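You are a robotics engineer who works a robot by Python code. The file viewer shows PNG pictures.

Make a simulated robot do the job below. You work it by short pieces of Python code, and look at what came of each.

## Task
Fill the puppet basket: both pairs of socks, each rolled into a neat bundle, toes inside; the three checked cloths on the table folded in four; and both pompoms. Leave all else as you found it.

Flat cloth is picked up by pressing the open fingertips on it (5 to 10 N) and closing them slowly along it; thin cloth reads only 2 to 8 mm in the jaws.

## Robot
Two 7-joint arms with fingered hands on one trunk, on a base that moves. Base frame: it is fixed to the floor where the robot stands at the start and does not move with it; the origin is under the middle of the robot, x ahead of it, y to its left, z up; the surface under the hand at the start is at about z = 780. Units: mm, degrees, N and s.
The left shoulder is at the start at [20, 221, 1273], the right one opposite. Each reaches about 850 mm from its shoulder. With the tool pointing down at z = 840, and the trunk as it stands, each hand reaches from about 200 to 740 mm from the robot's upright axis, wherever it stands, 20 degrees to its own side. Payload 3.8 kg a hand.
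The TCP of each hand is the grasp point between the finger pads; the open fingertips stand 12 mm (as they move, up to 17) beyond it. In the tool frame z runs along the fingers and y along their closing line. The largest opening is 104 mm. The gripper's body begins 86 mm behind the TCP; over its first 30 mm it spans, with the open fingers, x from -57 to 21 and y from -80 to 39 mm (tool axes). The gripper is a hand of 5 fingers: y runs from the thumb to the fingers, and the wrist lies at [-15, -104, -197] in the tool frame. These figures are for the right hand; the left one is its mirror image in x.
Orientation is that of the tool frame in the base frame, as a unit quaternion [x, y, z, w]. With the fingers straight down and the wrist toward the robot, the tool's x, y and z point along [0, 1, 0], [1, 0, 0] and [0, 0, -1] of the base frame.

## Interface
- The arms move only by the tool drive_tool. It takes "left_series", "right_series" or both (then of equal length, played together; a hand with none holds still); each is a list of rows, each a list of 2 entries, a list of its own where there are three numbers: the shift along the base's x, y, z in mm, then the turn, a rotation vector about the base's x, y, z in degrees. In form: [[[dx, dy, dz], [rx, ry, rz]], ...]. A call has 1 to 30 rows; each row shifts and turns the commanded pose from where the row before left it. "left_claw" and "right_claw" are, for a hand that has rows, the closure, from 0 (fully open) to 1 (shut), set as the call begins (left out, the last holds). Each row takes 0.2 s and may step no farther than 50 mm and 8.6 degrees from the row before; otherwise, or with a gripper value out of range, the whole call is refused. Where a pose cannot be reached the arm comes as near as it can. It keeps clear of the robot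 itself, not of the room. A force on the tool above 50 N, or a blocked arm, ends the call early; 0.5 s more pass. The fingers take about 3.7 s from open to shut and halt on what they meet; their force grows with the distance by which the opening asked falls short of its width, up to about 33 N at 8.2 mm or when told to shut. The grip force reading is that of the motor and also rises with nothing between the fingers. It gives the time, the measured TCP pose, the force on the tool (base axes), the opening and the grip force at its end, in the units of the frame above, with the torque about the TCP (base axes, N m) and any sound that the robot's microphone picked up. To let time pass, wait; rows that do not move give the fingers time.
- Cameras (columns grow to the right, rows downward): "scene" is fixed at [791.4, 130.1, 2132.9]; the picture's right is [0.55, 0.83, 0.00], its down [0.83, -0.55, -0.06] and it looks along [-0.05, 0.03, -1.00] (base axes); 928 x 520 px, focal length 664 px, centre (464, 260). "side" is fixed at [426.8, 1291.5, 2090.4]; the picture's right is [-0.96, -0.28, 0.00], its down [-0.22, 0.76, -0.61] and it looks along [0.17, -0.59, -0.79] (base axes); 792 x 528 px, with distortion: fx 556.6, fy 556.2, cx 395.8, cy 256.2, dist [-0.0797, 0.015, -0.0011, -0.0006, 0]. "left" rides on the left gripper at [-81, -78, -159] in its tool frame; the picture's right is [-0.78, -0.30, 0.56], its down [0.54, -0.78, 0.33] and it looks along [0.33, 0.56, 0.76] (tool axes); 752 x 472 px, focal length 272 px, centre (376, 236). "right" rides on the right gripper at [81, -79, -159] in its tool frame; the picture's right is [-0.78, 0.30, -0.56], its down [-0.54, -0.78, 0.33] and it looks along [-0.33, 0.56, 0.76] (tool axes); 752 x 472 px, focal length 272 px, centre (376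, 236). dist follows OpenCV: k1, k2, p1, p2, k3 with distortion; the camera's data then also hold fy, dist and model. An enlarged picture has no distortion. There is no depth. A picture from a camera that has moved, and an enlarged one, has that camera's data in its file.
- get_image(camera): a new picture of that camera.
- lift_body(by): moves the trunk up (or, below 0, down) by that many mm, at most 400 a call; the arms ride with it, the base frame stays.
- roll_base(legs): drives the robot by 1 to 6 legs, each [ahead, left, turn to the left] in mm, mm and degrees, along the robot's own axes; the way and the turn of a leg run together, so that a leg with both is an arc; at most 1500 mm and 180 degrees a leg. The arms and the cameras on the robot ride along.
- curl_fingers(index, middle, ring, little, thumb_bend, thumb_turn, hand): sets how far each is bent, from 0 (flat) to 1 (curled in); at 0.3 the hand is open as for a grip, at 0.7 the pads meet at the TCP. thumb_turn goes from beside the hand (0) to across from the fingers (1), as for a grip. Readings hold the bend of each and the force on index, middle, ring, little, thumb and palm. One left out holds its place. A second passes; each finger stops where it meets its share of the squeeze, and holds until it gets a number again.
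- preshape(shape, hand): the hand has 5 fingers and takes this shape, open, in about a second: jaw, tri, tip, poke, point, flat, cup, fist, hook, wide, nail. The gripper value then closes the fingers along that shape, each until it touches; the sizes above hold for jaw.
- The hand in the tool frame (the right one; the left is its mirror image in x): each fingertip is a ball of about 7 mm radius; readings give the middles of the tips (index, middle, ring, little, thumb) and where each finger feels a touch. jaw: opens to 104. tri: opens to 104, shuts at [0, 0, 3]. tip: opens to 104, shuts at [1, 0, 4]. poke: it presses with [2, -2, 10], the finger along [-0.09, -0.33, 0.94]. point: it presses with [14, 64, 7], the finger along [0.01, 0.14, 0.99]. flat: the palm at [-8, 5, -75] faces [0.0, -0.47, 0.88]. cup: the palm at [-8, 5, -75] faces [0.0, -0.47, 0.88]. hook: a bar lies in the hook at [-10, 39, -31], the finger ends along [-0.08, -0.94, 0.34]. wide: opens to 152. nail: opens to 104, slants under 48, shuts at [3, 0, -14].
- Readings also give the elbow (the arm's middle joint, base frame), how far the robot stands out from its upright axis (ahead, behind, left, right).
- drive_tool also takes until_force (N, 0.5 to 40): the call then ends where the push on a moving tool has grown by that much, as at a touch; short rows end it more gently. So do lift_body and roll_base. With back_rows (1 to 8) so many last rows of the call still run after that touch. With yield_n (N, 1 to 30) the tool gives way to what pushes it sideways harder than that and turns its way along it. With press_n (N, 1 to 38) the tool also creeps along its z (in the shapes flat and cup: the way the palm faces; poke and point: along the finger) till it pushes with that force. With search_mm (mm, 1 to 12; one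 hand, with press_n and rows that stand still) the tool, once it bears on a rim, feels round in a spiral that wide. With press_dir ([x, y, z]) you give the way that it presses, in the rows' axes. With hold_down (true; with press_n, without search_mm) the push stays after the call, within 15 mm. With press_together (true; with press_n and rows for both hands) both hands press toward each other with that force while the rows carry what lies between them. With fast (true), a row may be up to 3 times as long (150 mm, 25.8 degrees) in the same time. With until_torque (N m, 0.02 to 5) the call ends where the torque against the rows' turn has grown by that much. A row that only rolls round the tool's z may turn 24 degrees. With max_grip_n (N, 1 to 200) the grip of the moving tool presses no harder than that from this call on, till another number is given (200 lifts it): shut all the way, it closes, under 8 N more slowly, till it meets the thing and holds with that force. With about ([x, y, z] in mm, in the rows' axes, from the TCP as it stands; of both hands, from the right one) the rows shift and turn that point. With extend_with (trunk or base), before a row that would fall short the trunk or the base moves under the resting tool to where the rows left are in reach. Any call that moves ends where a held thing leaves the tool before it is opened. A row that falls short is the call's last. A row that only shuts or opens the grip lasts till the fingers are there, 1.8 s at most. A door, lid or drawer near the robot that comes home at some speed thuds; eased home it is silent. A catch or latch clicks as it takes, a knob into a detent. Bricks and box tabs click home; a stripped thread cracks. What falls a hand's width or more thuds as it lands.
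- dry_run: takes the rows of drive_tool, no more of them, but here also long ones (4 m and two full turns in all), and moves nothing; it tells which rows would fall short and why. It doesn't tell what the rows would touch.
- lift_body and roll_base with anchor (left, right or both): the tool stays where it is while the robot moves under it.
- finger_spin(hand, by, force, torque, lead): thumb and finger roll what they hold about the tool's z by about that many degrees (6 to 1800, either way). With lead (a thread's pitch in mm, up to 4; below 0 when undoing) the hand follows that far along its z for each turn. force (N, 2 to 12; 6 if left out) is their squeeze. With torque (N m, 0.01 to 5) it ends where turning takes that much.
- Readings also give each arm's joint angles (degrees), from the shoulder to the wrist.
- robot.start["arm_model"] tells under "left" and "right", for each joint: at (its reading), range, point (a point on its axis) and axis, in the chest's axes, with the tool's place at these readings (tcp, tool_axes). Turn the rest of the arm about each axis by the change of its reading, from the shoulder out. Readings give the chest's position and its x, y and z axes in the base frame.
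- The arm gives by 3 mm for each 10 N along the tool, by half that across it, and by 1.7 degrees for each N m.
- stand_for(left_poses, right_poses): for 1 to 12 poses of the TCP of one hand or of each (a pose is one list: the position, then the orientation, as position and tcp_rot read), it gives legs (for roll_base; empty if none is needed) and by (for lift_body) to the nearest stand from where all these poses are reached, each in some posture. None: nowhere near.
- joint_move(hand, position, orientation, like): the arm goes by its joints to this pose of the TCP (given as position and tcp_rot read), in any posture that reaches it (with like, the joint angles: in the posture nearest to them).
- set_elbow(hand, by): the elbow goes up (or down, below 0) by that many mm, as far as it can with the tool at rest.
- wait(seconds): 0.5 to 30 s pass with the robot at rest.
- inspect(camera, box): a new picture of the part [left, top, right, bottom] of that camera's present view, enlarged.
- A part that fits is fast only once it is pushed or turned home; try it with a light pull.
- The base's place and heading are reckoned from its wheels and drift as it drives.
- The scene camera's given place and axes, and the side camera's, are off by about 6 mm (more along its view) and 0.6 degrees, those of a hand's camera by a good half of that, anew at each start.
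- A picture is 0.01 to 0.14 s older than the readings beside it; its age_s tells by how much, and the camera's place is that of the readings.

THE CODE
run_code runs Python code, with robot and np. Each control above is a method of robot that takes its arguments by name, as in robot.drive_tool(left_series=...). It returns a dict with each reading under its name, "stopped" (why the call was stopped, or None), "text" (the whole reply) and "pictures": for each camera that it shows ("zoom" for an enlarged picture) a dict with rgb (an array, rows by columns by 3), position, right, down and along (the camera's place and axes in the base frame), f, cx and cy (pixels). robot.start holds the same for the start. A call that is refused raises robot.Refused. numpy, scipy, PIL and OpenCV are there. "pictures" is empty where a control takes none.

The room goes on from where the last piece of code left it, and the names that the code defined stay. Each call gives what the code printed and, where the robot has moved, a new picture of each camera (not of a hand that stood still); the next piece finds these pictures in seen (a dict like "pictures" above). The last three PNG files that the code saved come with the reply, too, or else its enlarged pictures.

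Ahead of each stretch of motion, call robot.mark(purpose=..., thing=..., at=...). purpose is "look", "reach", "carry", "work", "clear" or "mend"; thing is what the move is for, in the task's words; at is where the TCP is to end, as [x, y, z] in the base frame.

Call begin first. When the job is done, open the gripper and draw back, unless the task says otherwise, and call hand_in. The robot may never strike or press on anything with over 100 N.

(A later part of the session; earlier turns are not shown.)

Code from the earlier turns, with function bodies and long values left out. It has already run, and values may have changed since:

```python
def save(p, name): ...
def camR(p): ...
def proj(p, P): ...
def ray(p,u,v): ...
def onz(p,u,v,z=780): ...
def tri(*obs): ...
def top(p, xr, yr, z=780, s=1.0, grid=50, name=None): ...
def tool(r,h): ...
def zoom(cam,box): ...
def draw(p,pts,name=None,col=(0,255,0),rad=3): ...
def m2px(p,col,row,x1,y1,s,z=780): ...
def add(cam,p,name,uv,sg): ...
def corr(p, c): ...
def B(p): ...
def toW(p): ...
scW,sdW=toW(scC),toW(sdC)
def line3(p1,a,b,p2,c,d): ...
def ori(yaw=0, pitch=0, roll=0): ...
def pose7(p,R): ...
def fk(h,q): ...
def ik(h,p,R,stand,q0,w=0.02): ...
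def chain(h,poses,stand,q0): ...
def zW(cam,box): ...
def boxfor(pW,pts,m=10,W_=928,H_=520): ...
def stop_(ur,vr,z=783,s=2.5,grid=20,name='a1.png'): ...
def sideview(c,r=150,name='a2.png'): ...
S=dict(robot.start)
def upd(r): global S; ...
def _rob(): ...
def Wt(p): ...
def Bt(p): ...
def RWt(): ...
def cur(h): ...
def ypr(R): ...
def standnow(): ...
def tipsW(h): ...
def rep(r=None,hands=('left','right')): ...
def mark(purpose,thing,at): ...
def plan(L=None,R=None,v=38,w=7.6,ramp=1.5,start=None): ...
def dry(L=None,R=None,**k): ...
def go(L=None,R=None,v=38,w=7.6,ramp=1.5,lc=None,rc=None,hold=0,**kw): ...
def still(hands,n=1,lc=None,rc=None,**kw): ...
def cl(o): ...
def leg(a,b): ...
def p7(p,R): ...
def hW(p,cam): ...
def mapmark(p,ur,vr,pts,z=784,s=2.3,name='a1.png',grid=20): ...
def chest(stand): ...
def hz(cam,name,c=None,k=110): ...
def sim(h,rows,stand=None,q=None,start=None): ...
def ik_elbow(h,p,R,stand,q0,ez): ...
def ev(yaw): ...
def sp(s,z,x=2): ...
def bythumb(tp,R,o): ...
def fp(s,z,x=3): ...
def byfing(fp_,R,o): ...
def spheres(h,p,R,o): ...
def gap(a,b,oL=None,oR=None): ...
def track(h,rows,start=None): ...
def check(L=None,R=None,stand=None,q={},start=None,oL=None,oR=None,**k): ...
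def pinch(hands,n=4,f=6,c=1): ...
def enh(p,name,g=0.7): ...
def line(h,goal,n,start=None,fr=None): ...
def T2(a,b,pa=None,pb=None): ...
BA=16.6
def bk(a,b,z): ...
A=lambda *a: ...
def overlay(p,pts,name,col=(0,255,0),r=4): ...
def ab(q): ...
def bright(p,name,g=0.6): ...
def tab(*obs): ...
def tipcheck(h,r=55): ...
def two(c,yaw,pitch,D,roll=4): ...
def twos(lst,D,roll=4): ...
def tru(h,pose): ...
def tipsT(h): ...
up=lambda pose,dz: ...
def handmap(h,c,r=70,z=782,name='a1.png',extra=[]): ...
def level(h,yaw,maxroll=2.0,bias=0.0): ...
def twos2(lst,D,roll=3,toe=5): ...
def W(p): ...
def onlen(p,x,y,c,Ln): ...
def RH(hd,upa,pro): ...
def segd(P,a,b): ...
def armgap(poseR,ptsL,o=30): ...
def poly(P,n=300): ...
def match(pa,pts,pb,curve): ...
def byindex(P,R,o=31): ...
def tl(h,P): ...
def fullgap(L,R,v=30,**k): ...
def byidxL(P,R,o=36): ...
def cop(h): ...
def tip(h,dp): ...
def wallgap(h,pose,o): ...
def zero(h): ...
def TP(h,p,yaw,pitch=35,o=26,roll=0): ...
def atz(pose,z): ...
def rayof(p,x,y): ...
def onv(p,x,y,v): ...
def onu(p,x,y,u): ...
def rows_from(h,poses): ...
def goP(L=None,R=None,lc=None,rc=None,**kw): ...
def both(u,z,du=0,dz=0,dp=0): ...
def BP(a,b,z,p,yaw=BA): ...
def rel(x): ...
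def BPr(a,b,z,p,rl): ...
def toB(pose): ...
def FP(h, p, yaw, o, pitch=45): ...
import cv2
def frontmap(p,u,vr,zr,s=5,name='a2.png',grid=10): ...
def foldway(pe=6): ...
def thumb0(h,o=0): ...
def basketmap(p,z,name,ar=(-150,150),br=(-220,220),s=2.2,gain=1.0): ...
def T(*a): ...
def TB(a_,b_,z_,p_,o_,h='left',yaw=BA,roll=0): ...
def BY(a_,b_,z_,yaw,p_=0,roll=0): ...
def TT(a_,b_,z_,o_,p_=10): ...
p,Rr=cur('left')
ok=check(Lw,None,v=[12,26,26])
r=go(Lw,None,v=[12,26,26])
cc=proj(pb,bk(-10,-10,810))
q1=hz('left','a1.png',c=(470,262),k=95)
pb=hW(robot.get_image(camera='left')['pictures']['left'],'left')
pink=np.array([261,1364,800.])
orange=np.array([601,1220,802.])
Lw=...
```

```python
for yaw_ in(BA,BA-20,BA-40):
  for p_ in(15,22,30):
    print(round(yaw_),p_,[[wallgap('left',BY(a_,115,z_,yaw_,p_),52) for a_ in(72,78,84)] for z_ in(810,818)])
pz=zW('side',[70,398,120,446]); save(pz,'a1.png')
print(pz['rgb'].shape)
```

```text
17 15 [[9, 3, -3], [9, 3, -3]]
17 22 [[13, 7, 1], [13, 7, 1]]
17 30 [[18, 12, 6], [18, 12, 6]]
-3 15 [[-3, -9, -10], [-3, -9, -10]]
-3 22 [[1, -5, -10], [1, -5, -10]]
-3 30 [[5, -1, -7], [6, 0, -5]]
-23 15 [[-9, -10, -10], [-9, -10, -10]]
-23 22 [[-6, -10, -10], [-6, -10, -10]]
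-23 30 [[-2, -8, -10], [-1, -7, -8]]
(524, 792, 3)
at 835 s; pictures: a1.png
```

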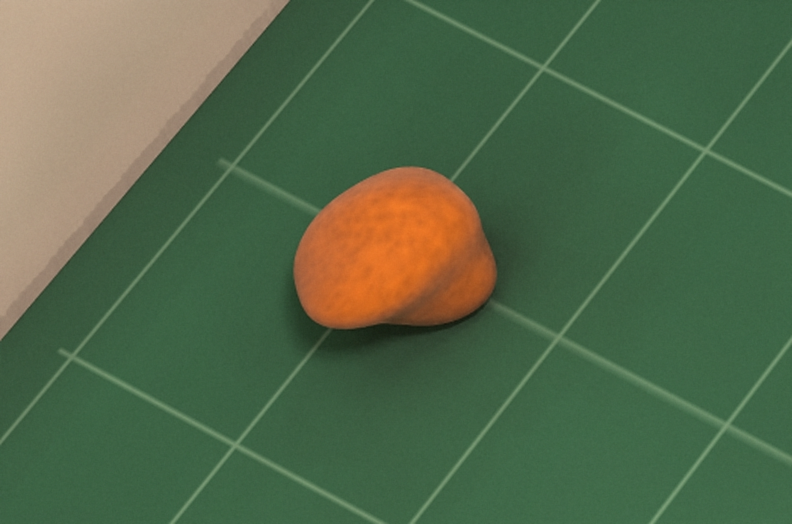

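```python
s0=np.array(standnow()[:3]); s1=np.array([-175,1020,0.]); sh=np.array([s1[0]-s0[0],s1[1]-s0[1],0])
p,Rr=cur('left')
Lw=[(p+[-8,20,45],ori(11,12,0)),(np.array([250,1364,940.])-sh,ori(15,8,0))]
pr_,Rr_=cur('right')
Rw=[(pr_+[-25,-12,28],Rr_),(np.array([215,560,985.]),ori(10,25,0))]
ok=check(Lw,Rw); print(ok)
if ok:
    mark('reach','pink pompom',pink)
    r=go(Lw,Rw,v=[22,36],lc=cl(66))
    if not r['stopped']:
        r=upd(robot.roll_base(legs=[leg(s0,s1)])); print(r['stopped'])
    rep(r)
    pb=hW(robot.get_image(camera='left')['pictures']['left'],'left'); print(proj(pb,pink),proj(pb,orange))
```

```text
left 9 rows err 0.0 0.0 elbow v min 1148.0 z min 1005.0 wrist v min 919.0 z min 1050.0 cam z min 1017.0   
   q min [-21.  33. -47. 104.   4. -80.  55.] max [ 38.  70.  14. 135.  29. -68.  66.] end [-21.  65.  14. 135.  29. -68.  55.]
right 9 rows err 11.9 2.9 elbow v min 332.0 z min 963.0 wrist v min 502.0 z min 1048.0 cam z min 1024.0   
   q min [-17.  33. -16. 122.  10. -57.  25.] max [  5.  52.   9. 142.  29. -51.  31.] end [-17.  52.   9. 142.  29. -51.  31.]
hand gap 146
True
None
  > stops so far: 1
left [ 259.7 1354.4  939.3] ypr [14.5  8.3  0.1] open 69.2 grip 0.1 F [ 0.1  0.  -0.4] ff [0.0, 0.0, 0.0, 0.0, 0.1, 0.1] elbow [-113. 1533. 1227.] q [  1.  95. -17. 134.  31. -56.  82.]
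right [260.3 801.1 980.3] ypr [10.1 25.1 -0.1] open 43.7 grip 0.1 F [-0.3  0.6 -0.6] ff [0.0, 0.0, 0.1, 0.0, 0.0, 0.1] elbow [-180.  599. 1002.] q [-14.  43.   4. 144.  21. -57.  27.]
t 840.4 stand [-1.7160e+02  1.0208e+03 -1.0000e-01  1.2157e+03]
[446.60085138 322.92947109] [501.17304348  78.93061823]
at 840 s; pictures: scene, right, left, side
```

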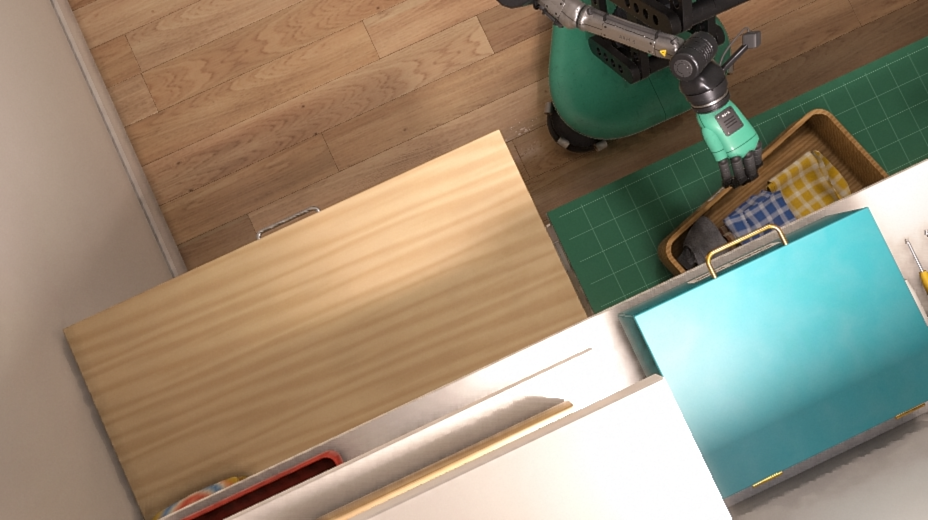

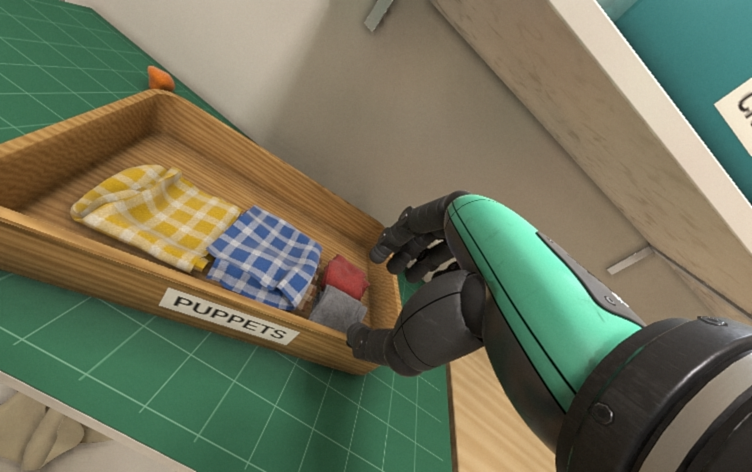

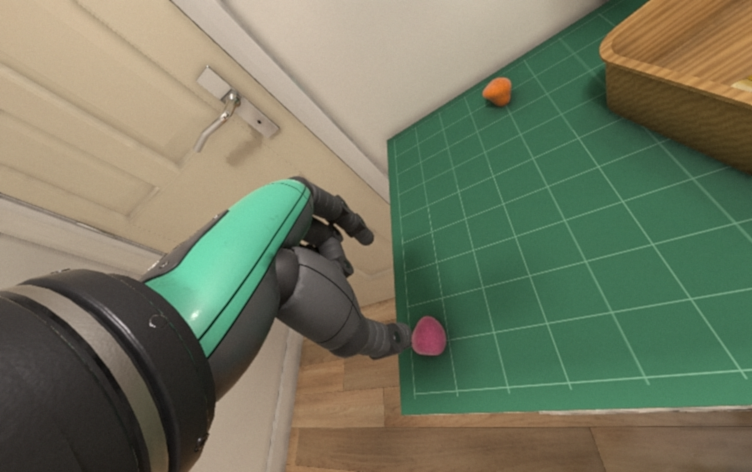

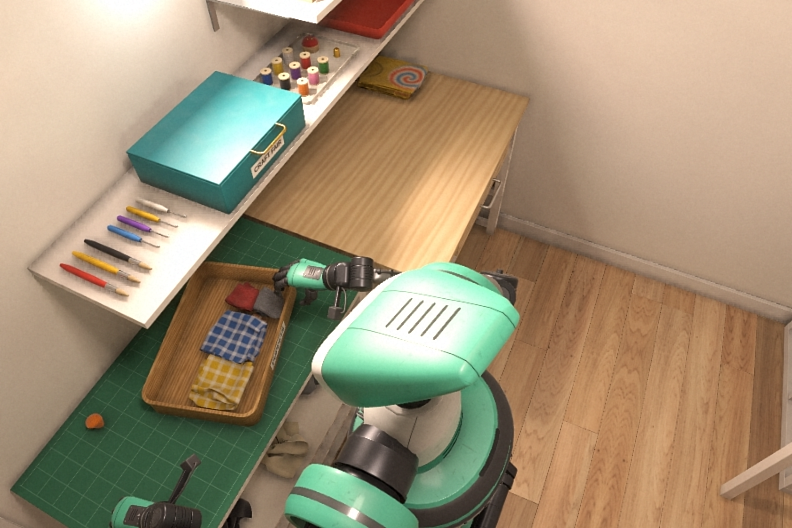

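```python
def blob(p,kind):
    im=np.asarray(p['rgb']).astype(int); R_,G_,B_=im[...,0],im[...,1],im[...,2]
    m=((R_>G_+35)&(B_>G_+5)) if kind=='pink' else ((R_>G_*1.55)&(R_>B_*2.3)&(R_>70))
    n,lab,stt,cen=cv2.connectedComponentsWithStats(m.astype(np.uint8)); i=1+np.argmax(stt[1:,4])
    return cen[i],stt[i],lab==i
qa=hz('left','a1.png',c=(429,336),k=40); ca,sa,ma=blob(qa,'pink'); print(ca,sa,onz(qa,*ca,798).round(1))
qo=hz('left','a3.png',c=(497,92),k=40); co,so,mo=blob(qo,'orange'); print(co,so,onz(qo,*co,800).round(1))
r=upd(robot.lift_body(by=-65)); rep(r)
pb=hW(robot.get_image(camera='left')['pictures']['left'],'left'); cc=proj(pb,onz(qa,*ca,798))
qb=hz('left','a2.png',c=cc,k=50); cb,sb,mb=blob(qb,'pink'); print(cb,sb,onz(qb,*cb,798).round(1),tri((qa,*ca),(qb,*cb)))
```

```text
[376.18475056 243.10847325] [  278   123   194   223 33234] [ 249.8 1387.6  798. ]
[387.07325023 233.94945105] [  295   156   160   159 17488] [ 578.8 1229.4  800. ]
  > stops so far: 1
left [ 259.5 1353.2  875.7] ypr [14.4  8.4 -0. ] open 69.2 grip 0.0 F [ 0.  -0.2 -0.4] ff [0.0, 0.0, 0.1, 0.0, 0.0, 0.0] elbow [-104. 1532. 1181.] q [ 19. 100. -33. 138.  30. -54.  86.]
right [262.9 799.2 887.8] ypr [ 9.8 21.7  0.4] open 43.7 grip 0.0 F [-0.3  0.7 -0.4] ff [0.0, 0.0, 0.0, 0.0, 0.0, 0.0] elbow [-179.  616.  922.] q [-14.  38.   5. 144.  21. -58.  22.]
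t 841.8 stand [-1.7160e+02  1.0207e+03 -1.0000e-01  1.1492e+03]
[388.14612715 201.07103301] [  299   133   167   185 13543] [ 257.3 1384.6  798. ] (array([ 248. , 1376.3,  816.2]), [3.8, 3.8])
at 842 s; pictures: scene, right, left, side, a1.png, a3.png, a2.png
```

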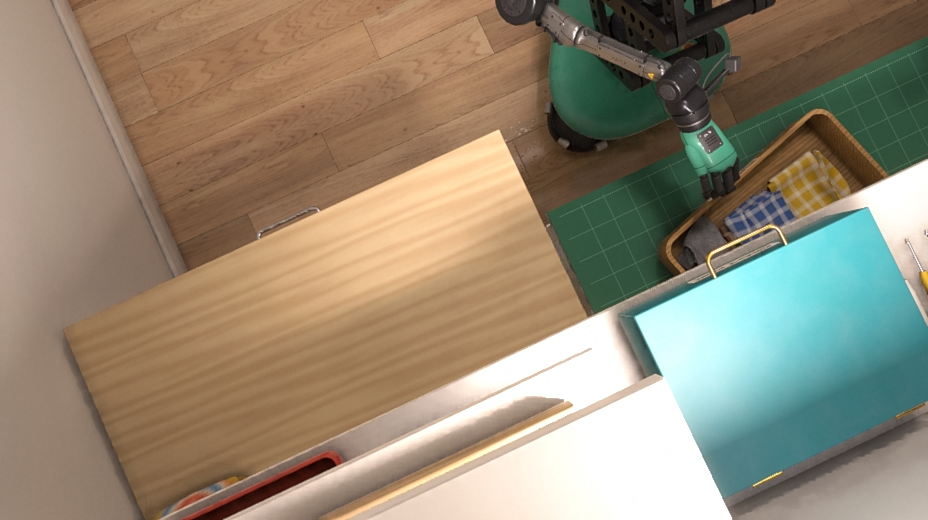

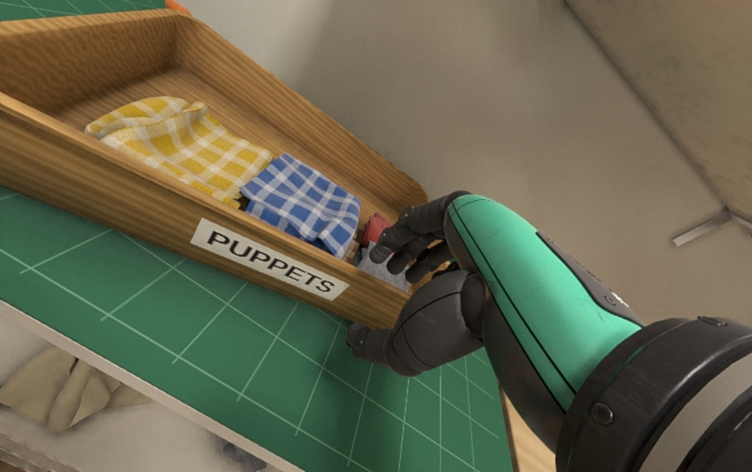

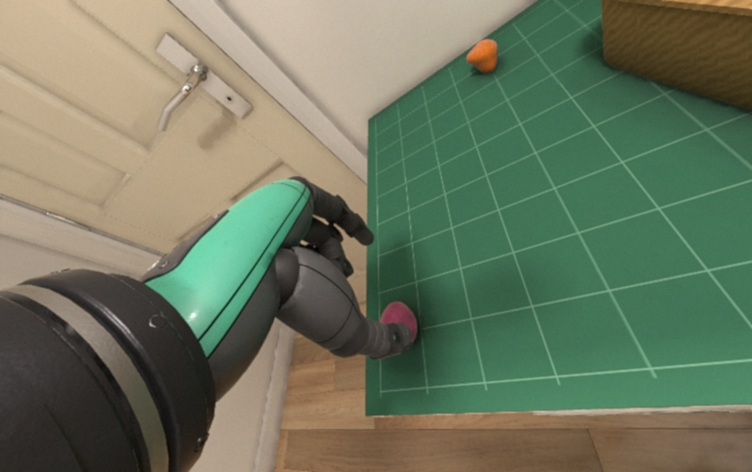

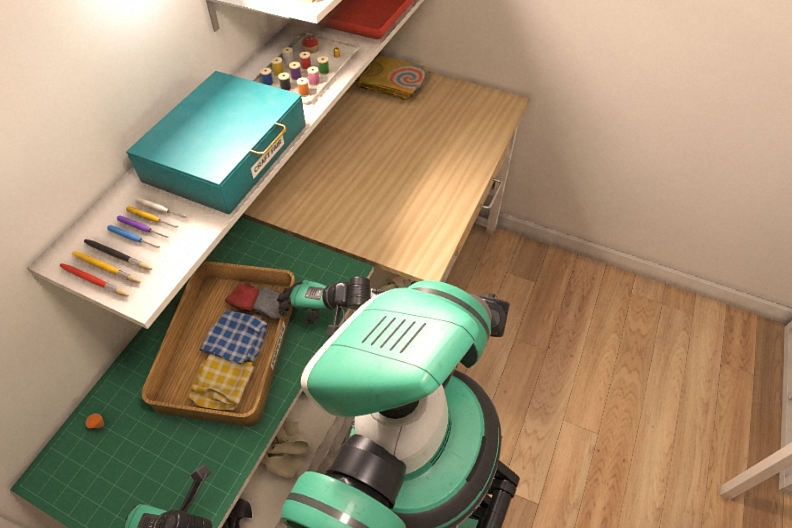

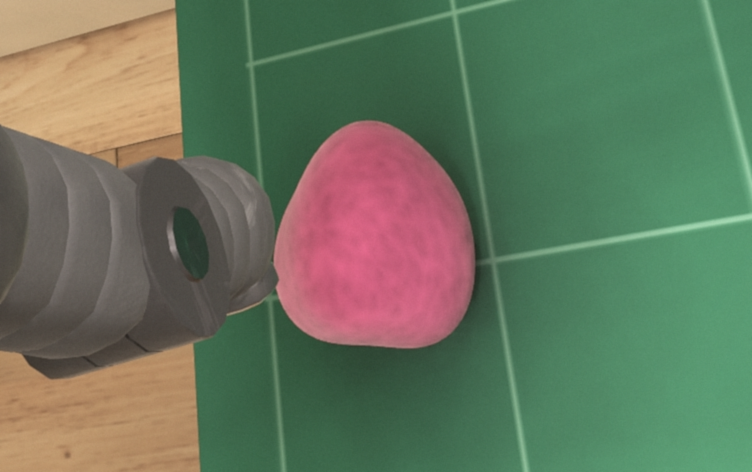

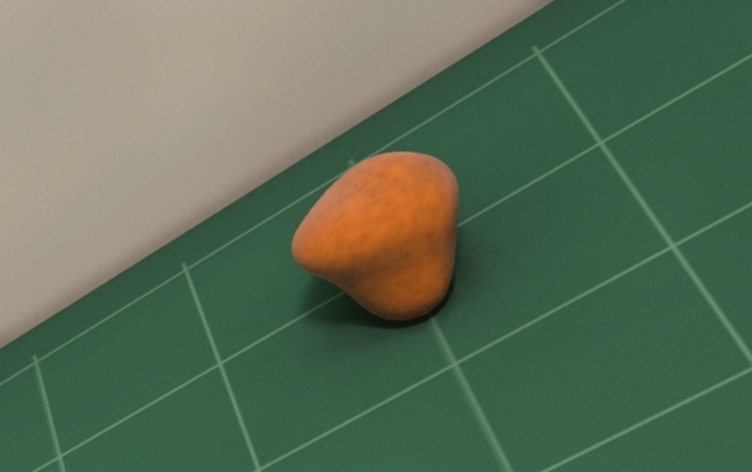

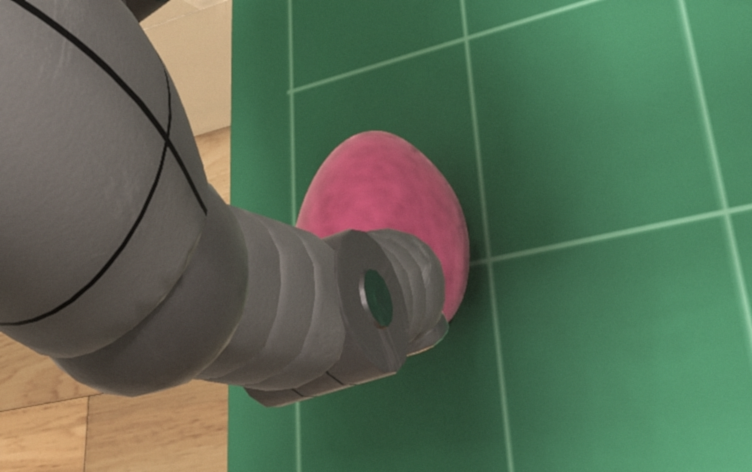

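```python
print('grid',tri((qa,456,12),(qb,466,38)),tri((qa,486,261),(qb,484,263)),tri((qa,248,66),(qb,290,92)))
print('apex',tri((qa,367,121),(qb,373,130)))
for z_ in(795,800,805):
    ys,xs=np.nonzero(ma); P_=np.array([onz(qa,x,y,z_) for x,y in zip(xs[::40],ys[::40])]); print(z_,P_.mean(0).round(1),P_.min(0).round(),P_.max(0).round())
top(qa,(210,290),(1345,1430),798,7,10,'a1.png')
so_=zW('side',[70,398,120,446]); cs,ss,ms=blob(so_,'orange'); print('orange',tri((so_,*cs),(qo,*co)), onz(so_,*cs,800))
```

```text
grid (array([ 297.9, 1373.4,  777.8]), [0.3, 0.3]) (array([ 249. , 1376.5,  773.2]), [0.4, 0.4]) (array([ 298.4, 1425.9,  774.1]), [0.0, 0.0])
apex (array([ 271.4, 1384.9,  801.9]), [0.1, 0.1])
795 [ 250.8 1389.2  795. ] [ 232. 1371.  795.] [ 273. 1410.  795.]
800 [ 249.5 1386.9  800. ] [ 231. 1369.  800.] [ 272. 1407.  800.]
805 [ 248.3 1384.5  805. ] [ 230. 1367.  805.] [ 270. 1405.  805.]
orange (array([ 620.8, 1222.3,  770.9]), [5.0, 5.0]) [ 602.07477373 1220.50708027  800.        ]
at 842 s; pictures: a1.png
```

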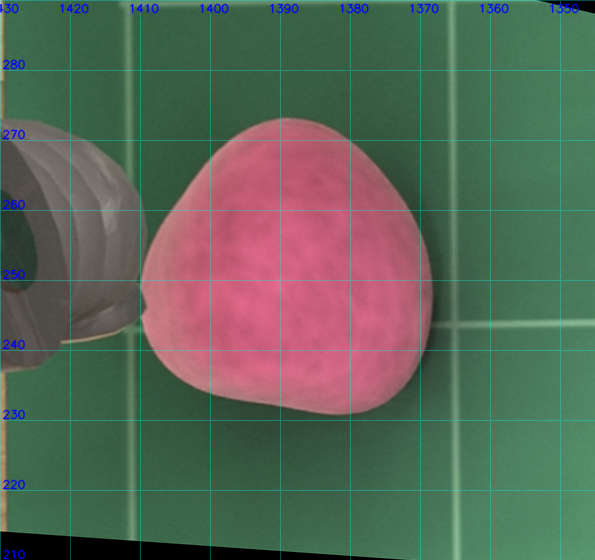

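```python
pink=np.array([251,1389,796.])
Lw=[(pink+[0,-2,48],ori(2,6,0)),(pink+[0,0,2],ori(0,5,0))]
ok=check(Lw,None,v=[20,12]); print(ok)
if ok:
    r=upd(robot.preshape(shape='tri',hand='left'))
    r=go(Lw[:1],None,v=12,lc=cl(72))
    rep(r,['left']); print(tipsT('left').round())
    pb=hW(robot.get_image(camera='left')['pictures']['left'],'left'); cc=proj(pb,pink)
    qb=hz('left','a2.png',c=cc,k=70); t=tipsT('left')
    mapmark(qb,(190,310),(1330,1450),[t[0],t[1],t[4]],z=795,s=6,name='a1.png',grid=10)
```

```text
left 8 rows err 0.0 0.0 elbow v min 1524.0 z min 1183.0 wrist v min 1345.0 z min 985.0 cam z min 950.0   
   q min [ 14. 101. -43. 126.  23. -50.  78.] max [ 19. 109. -35. 138.  30. -29.  87.] end [ 14. 101. -43. 126.  23. -29.  78.]
hand gap 359
True
  > left joints allow a turn about the tool's z of: [360.0, -120.0]
  > stops so far: 1
left [ 250.4 1386.8  844. ] ypr [ 2.3  5.8 -0. ] open 73.7 grip 0.1 F [ 0.1 -0.2 -0.3] ff [0.0, 0.0, 0.1, 0.1, 0.1, 0.0] elbow [-111. 1525. 1220.] q [ 17. 108. -40. 131.  30. -30.  80.]
t 844.4 stand [-1.7170e+02  1.0206e+03 -1.0000e-01  1.1493e+03]
[[ 294. 1380.  844.]
 [ 293. 1397.  844.]
 [ 236. 1410.  897.]
 [ 234. 1422.  903.]
 [ 208. 1385.  837.]]
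at 844 s; pictures: scene, left, side, a2.png, a1.png
```

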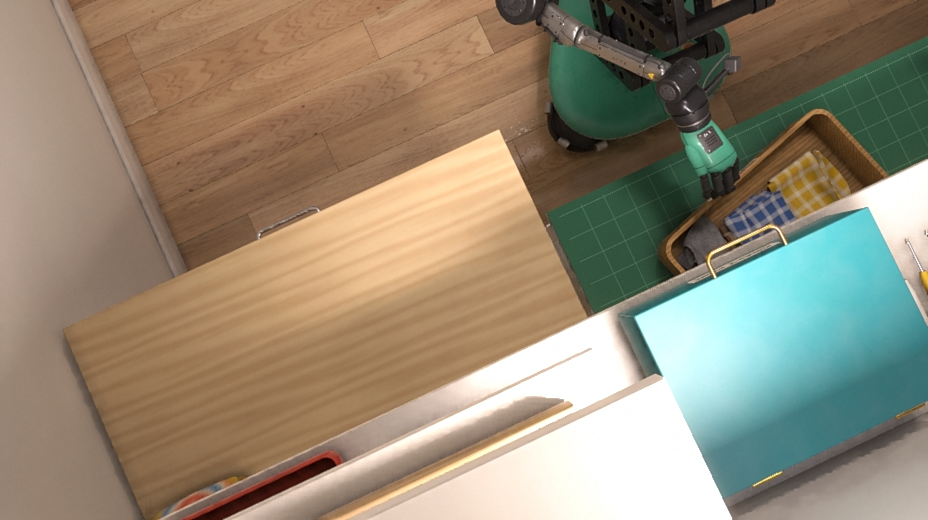

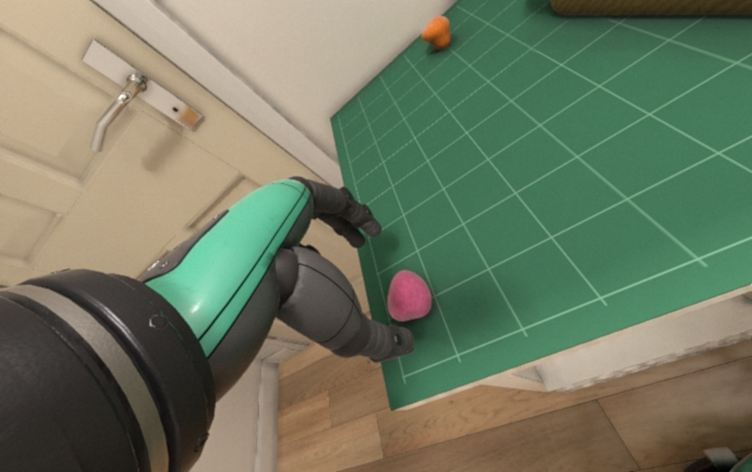

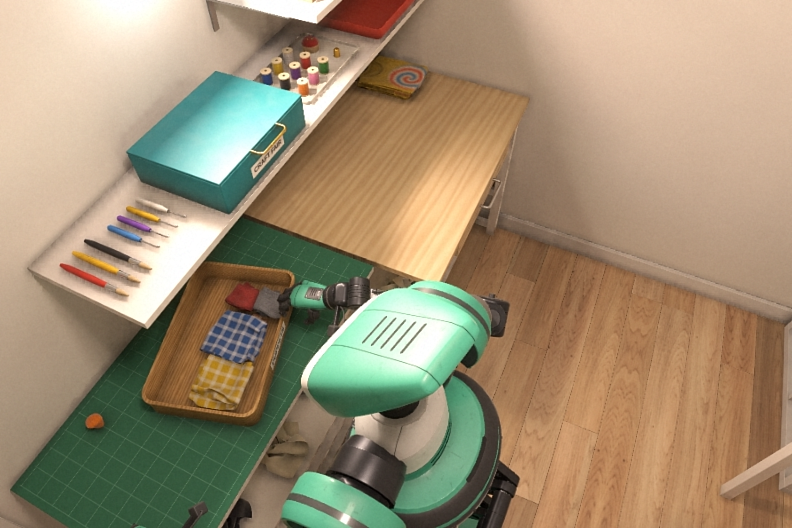

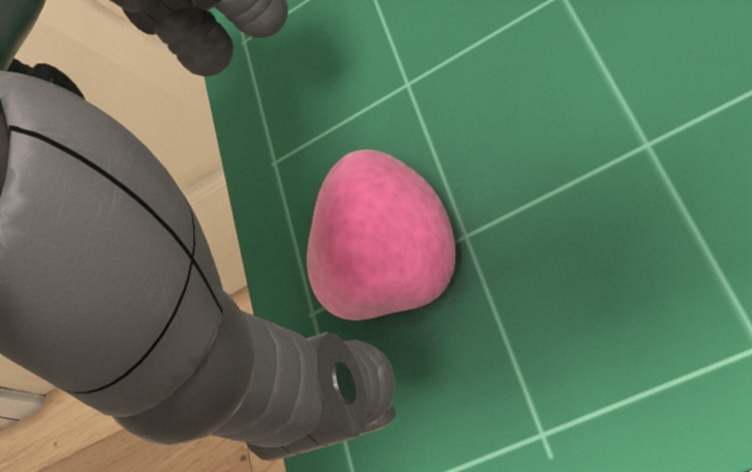

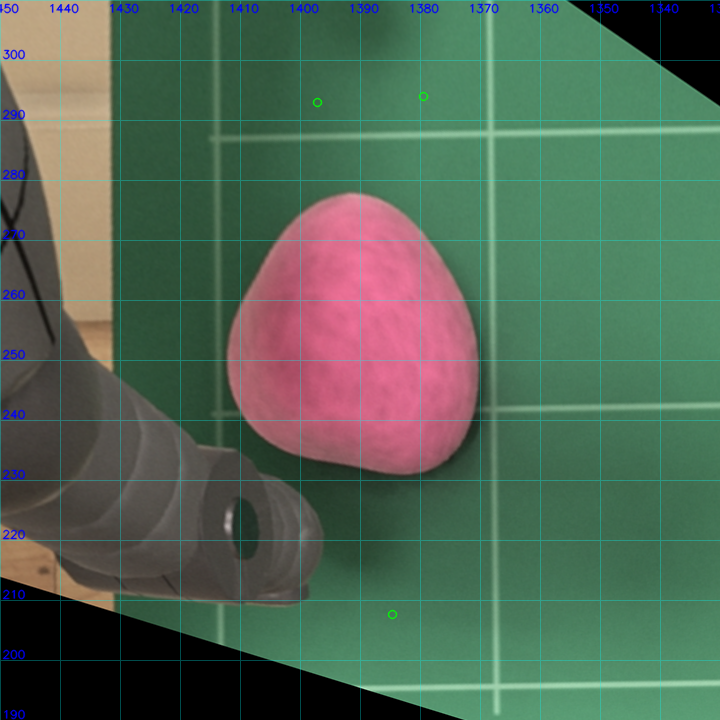

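```python
r=go([(np.array([252,1390,799.]),ori(0,5,0))],None,v=12,lc=cl(62))
r=still(['left'],8,lc=1,max_grip_n=4)
rep(r,['left']); print(tipsT('left').round())
qb=hz('left','a2.png',c=(385,285),k=70)
```

```text
> left joints allow a turn about the tool's z of: [330.0, -130.0]
  > stops so far: 1
left [ 252.3 1390.3  799.1] ypr [-0.2  5.3  0.2] open 27.4 grip 3.8 F [ 0.2 -0.2 -0.1] ff [1.7, 1.2, 0.0, 0.0, 3.1, 0.1] elbow [-103. 1532. 1181.] q [ 14. 101. -42. 125.  24. -28.  76.]
t 849.0 stand [-1.7170e+02  1.0206e+03 -1.0000e-01  1.1493e+03]
[[ 271. 1381.  796.]
 [ 273. 1399.  797.]
 [ 241. 1414.  861.]
 [ 240. 1428.  865.]
 [ 229. 1391.  794.]]
at 849 s; pictures: scene, left, side, a2.png
```

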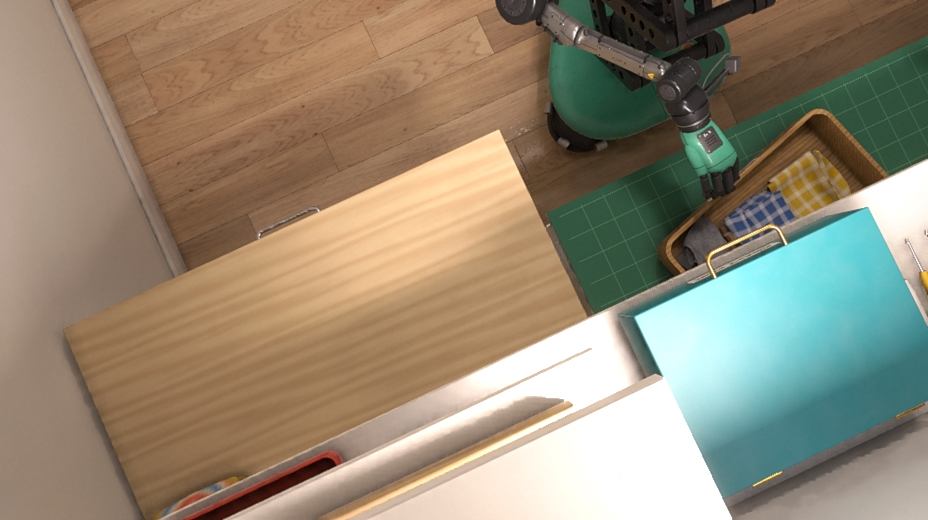

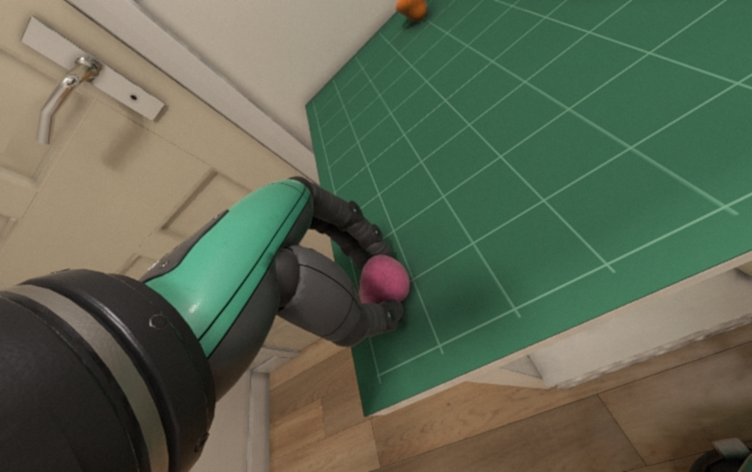

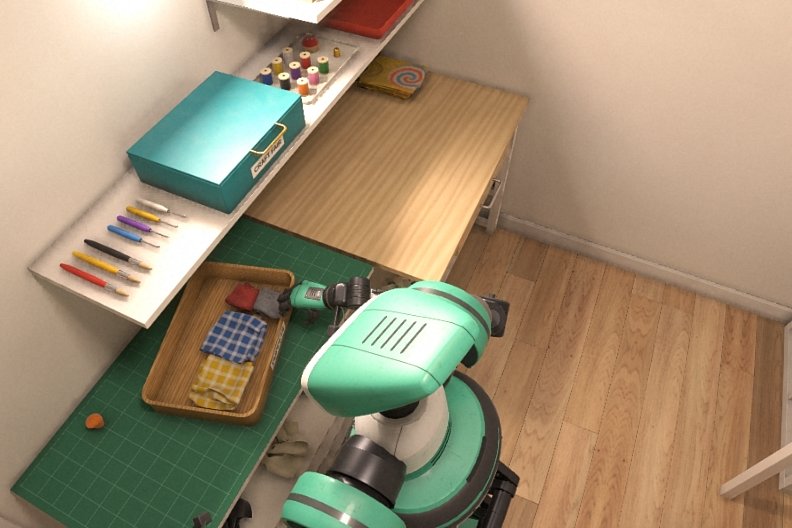

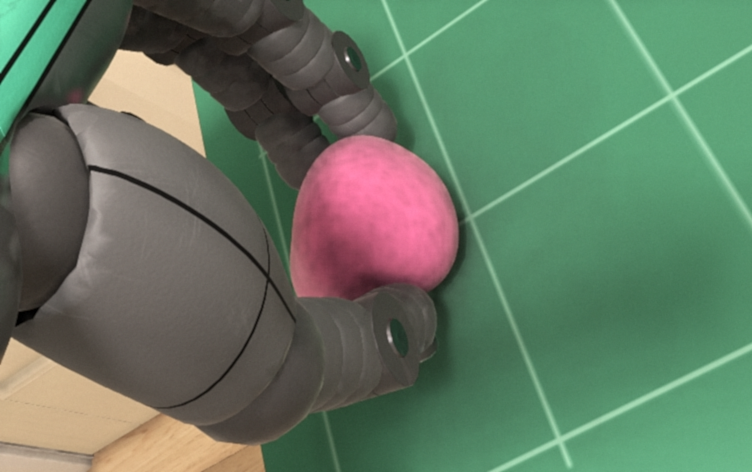

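```python
p,Rr=cur('left')
Lw=[(p+[3,-6,40],ori(1,7,0)),(np.array([320,1240,895.]),ori(10,16,0)),BY(62,110,895,BA,24),BY(68,90,872,BA,25)]
ok=check(Lw,None,v=[20,40,40,20]); print(ok,[wallgap('left',w_,40) for w_ in Lw[2:]])
if ok:
    mark('carry','pink pompom',bk(78,85,808))
    r=go(Lw,None,v=[20,40,40,20])
    rep(r)
    pb=hW(robot.get_image(camera='left')['pictures']['left'],'left')
    basketmap(pb,852,'a1.png'); basketmap(pb,790,'a2.png')
    p3=sideview(bk(40,70,830),140,'a3.png')
```

```text
left 16 rows err 0.0 0.0 elbow v min 1246.0 z min 958.0 wrist v min 967.0 z min 992.0 cam z min 956.0   
   q min [ 15.   6. -64.  82. -13. -91.  68.] max [ 58. 107. -35. 137.  27. -28.  83.] end [ 58.   6. -64.  82. -13. -85.  76.]
hand gap 70
True [58, 38]
  > left joints allow a turn about the tool's z of: [150.0, -60.0]
  > stops so far: 1
left [ 461.4 1003.2  872.1] ypr [16.7 24.5  0. ] open 27.4 grip 4.4 F [-0.4 -0.8 -1. ] ff [1.8, 1.3, 0.0, 0.0, 3.2, 0.0] elbow [ 106. 1237.  958.] q [ 56.   4. -60.  81. -16. -84.  72.]
right [263.6 799.5 886.6] ypr [ 9.8 21.5  0.4] open 43.7 grip 0.0 F [-0.5  0.2 -0.3] ff [0.0, 0.0, 0.0, 0.0, 0.1, 0.0] elbow [-179.  616.  922.] q [-14.  38.   5. 144.  21. -58.  22.]
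t 852.6 stand [-1.7170e+02  1.0206e+03 -1.0000e-01  1.1497e+03]
at 853 s; pictures: scene, left, side, a1.png, a2.png, a3.png
```

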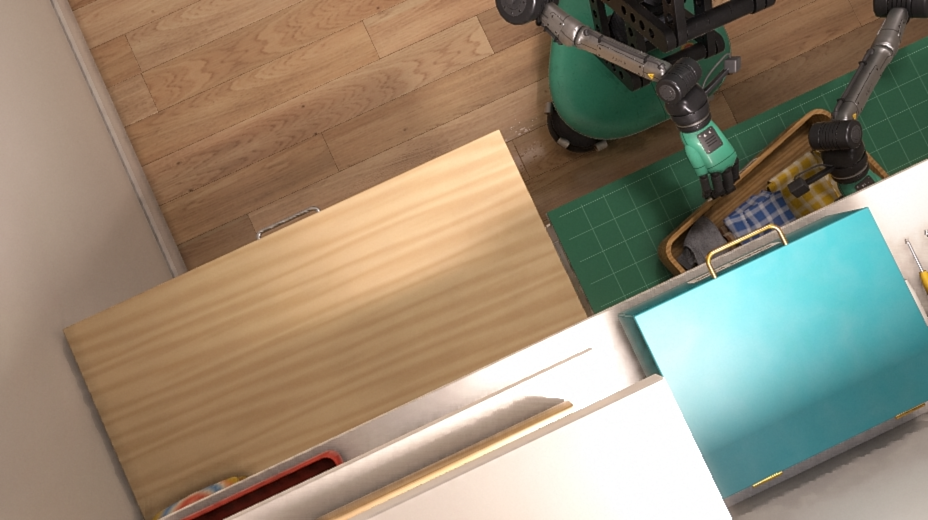

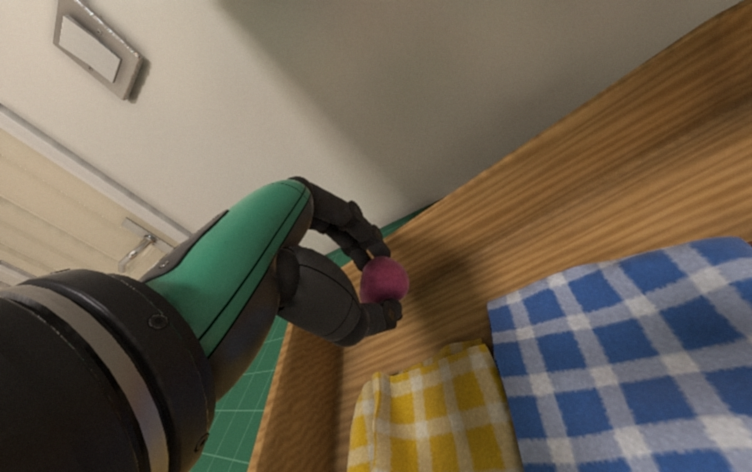

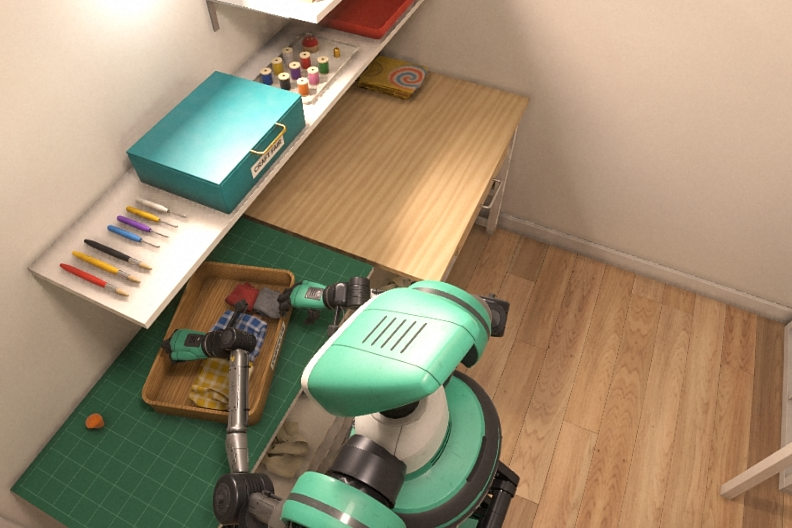

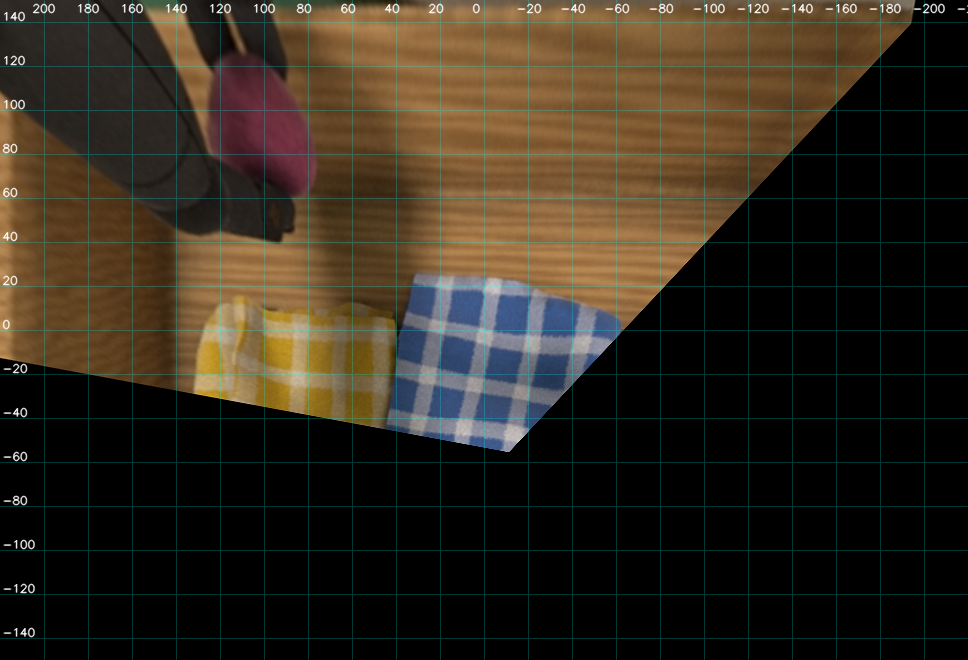

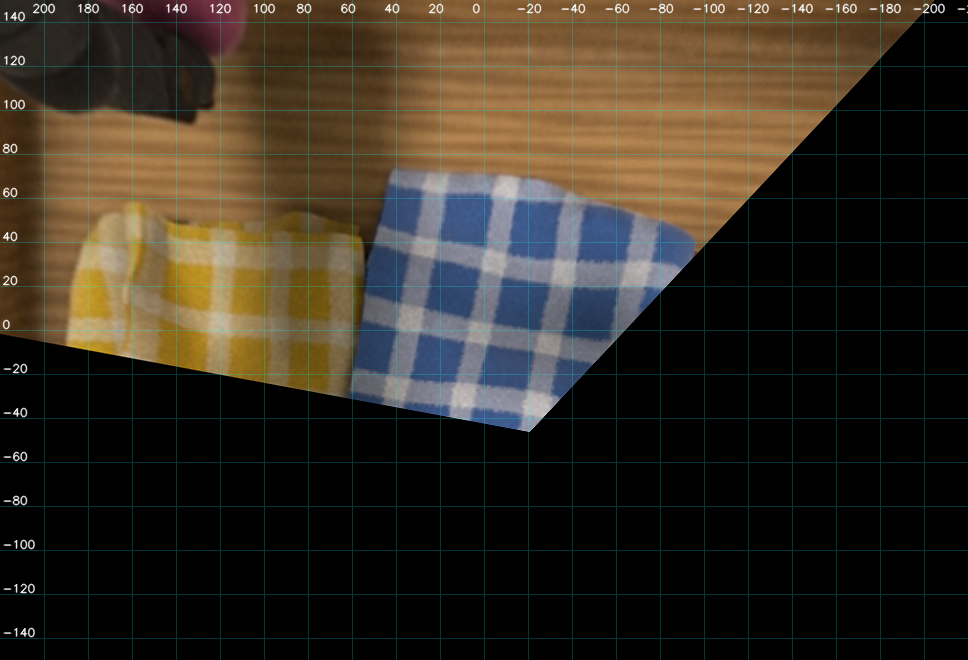

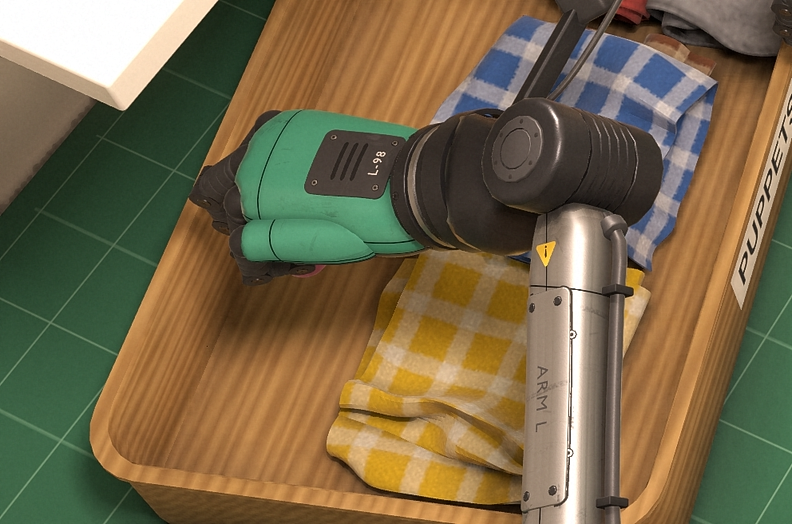

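```python
Lw=[BY(78,88,835,BA,22),BY(80,88,809,BA,20)]
print([wallgap('left',w_,48) for w_ in Lw]); ok=check(Lw,None,v=[16,10]); print(ok)
if ok:
    r=go(Lw,None,v=[16,10]); print(RWt().apply(S['left_ft_force']).round(1))
    mark('clear','pink pompom',bk(70,100,890))
    r=still(['left'],5,lc=cl(52))
    rep(r,['left']); print([ab(t) for t in tipsT('left')])
    qb=hz('left','a2.png',c=(400,285),k=90)
```

```text
[14, 5]
left 7 rows err 0.0 0.0 elbow v min 1227.0 z min 952.0 wrist v min 967.0 z min 959.0 cam z min 931.0   
   q min [ 54.   2. -60.  71. -16. -84.  73.] max [ 55.   4. -60.  80. -14. -77.  75.] end [ 54.   2. -60.  71. -14. -77.  75.]
hand gap 70
True
[-0.1 -0.6 -0.5]
  > left joints allow a turn about the tool's z of: [130.0, -50.0]
  > stops so far: 1
left [ 473.3 1004.8  809.1] ypr [16.3 20.2 -0.1] open 50.9 grip 0.1 F [-0.2 -0.6 -0.3] ff [0.1, 0.0, 0.0, 0.0, 0.1, 0.0] elbow [ 101. 1228.  953.] q [ 55.   2. -61.  71. -14. -76.  75.]
t 856.5 stand [-1.7170e+02  1.0206e+03 -1.0000e-01  1.1498e+03]
[array([111.,  78., 817.]), array([112.,  95., 817.]), array([ 54., 113., 859.]), array([ 51., 126., 864.]), array([ 49.,  88., 795.])]
at 857 s; pictures: scene, left, side, a2.png
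```

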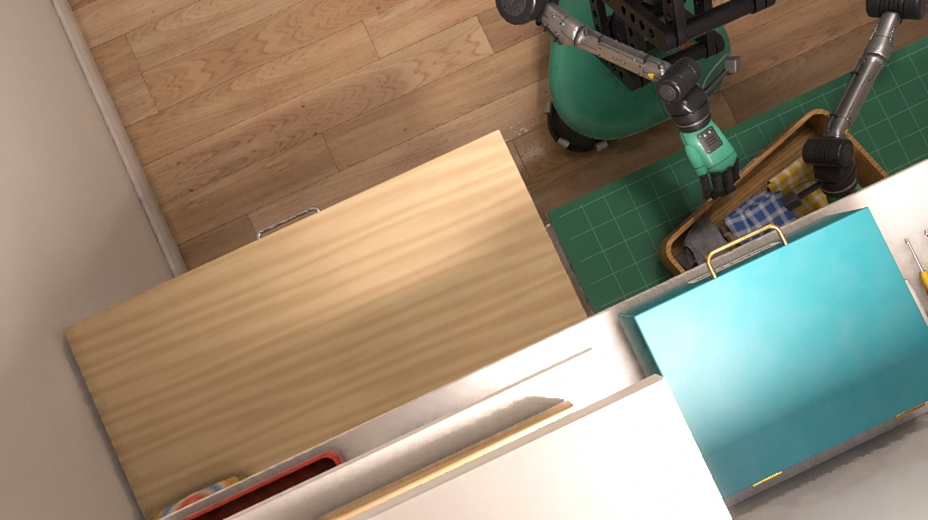

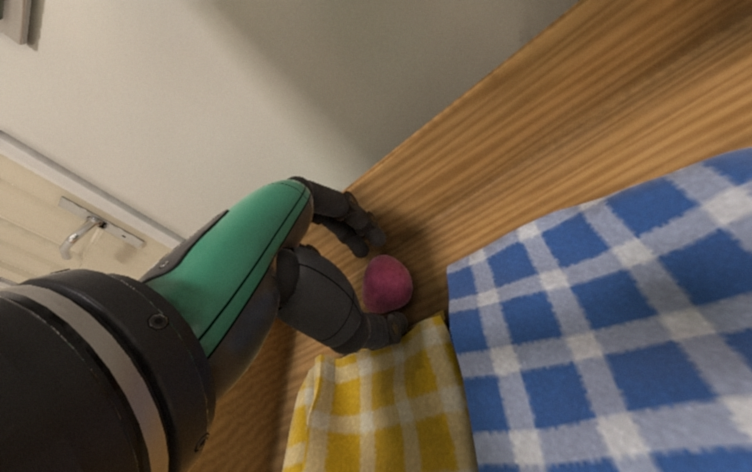

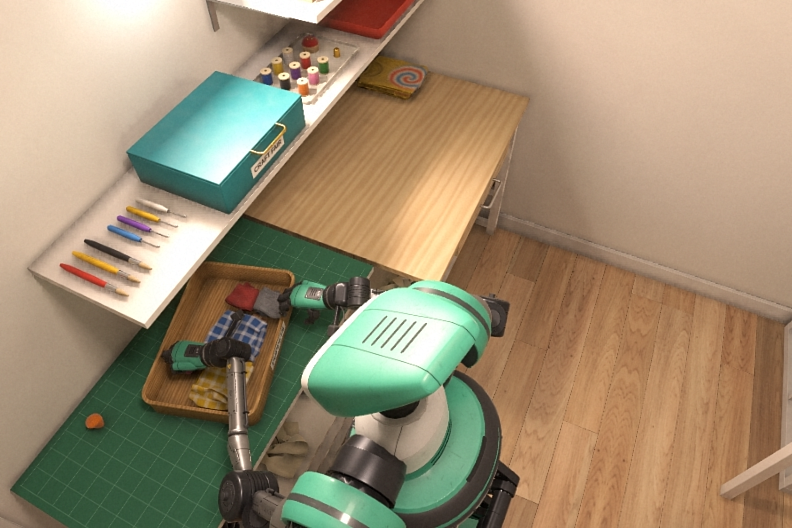

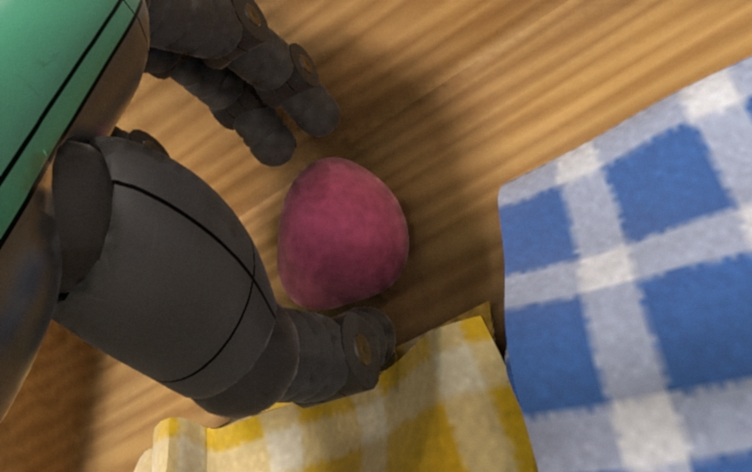

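```python
print(onz(qo,555,0,777).round(),onz(qo,0,348,777).round(),onz(qo,400,318,777).round(),onz(qo,*co,796).round())
pS=zW('side',[0,360,180,480]); save(pS,'a1.png')
top(pS,(520,720),(1120,1330),777,4,20,'a2.png')
orange=np.array([588,1228,797.])
for yw_,p_ in[(0,18),(0,25),(-30,15),(-45,12)]:
    P_,r_=spheres('left',orange+[0,0,4],ori(yw_,p_,0),62); print(yw_,p_,(P_[:,0]+r_).max().round(),(P_[:,2]-r_).min().round())
```

```text
[ 666. 1169.  777.] [ 662. 1337.  777.] [ 576. 1233.  777.] [ 584. 1229.  796.]
0 18 638.0 778.0
0 25 634.0 774.0
-30 15 656.0 780.0
-45 12 659.0 782.0
at 857 s; pictures: a1.png, a2.png
```

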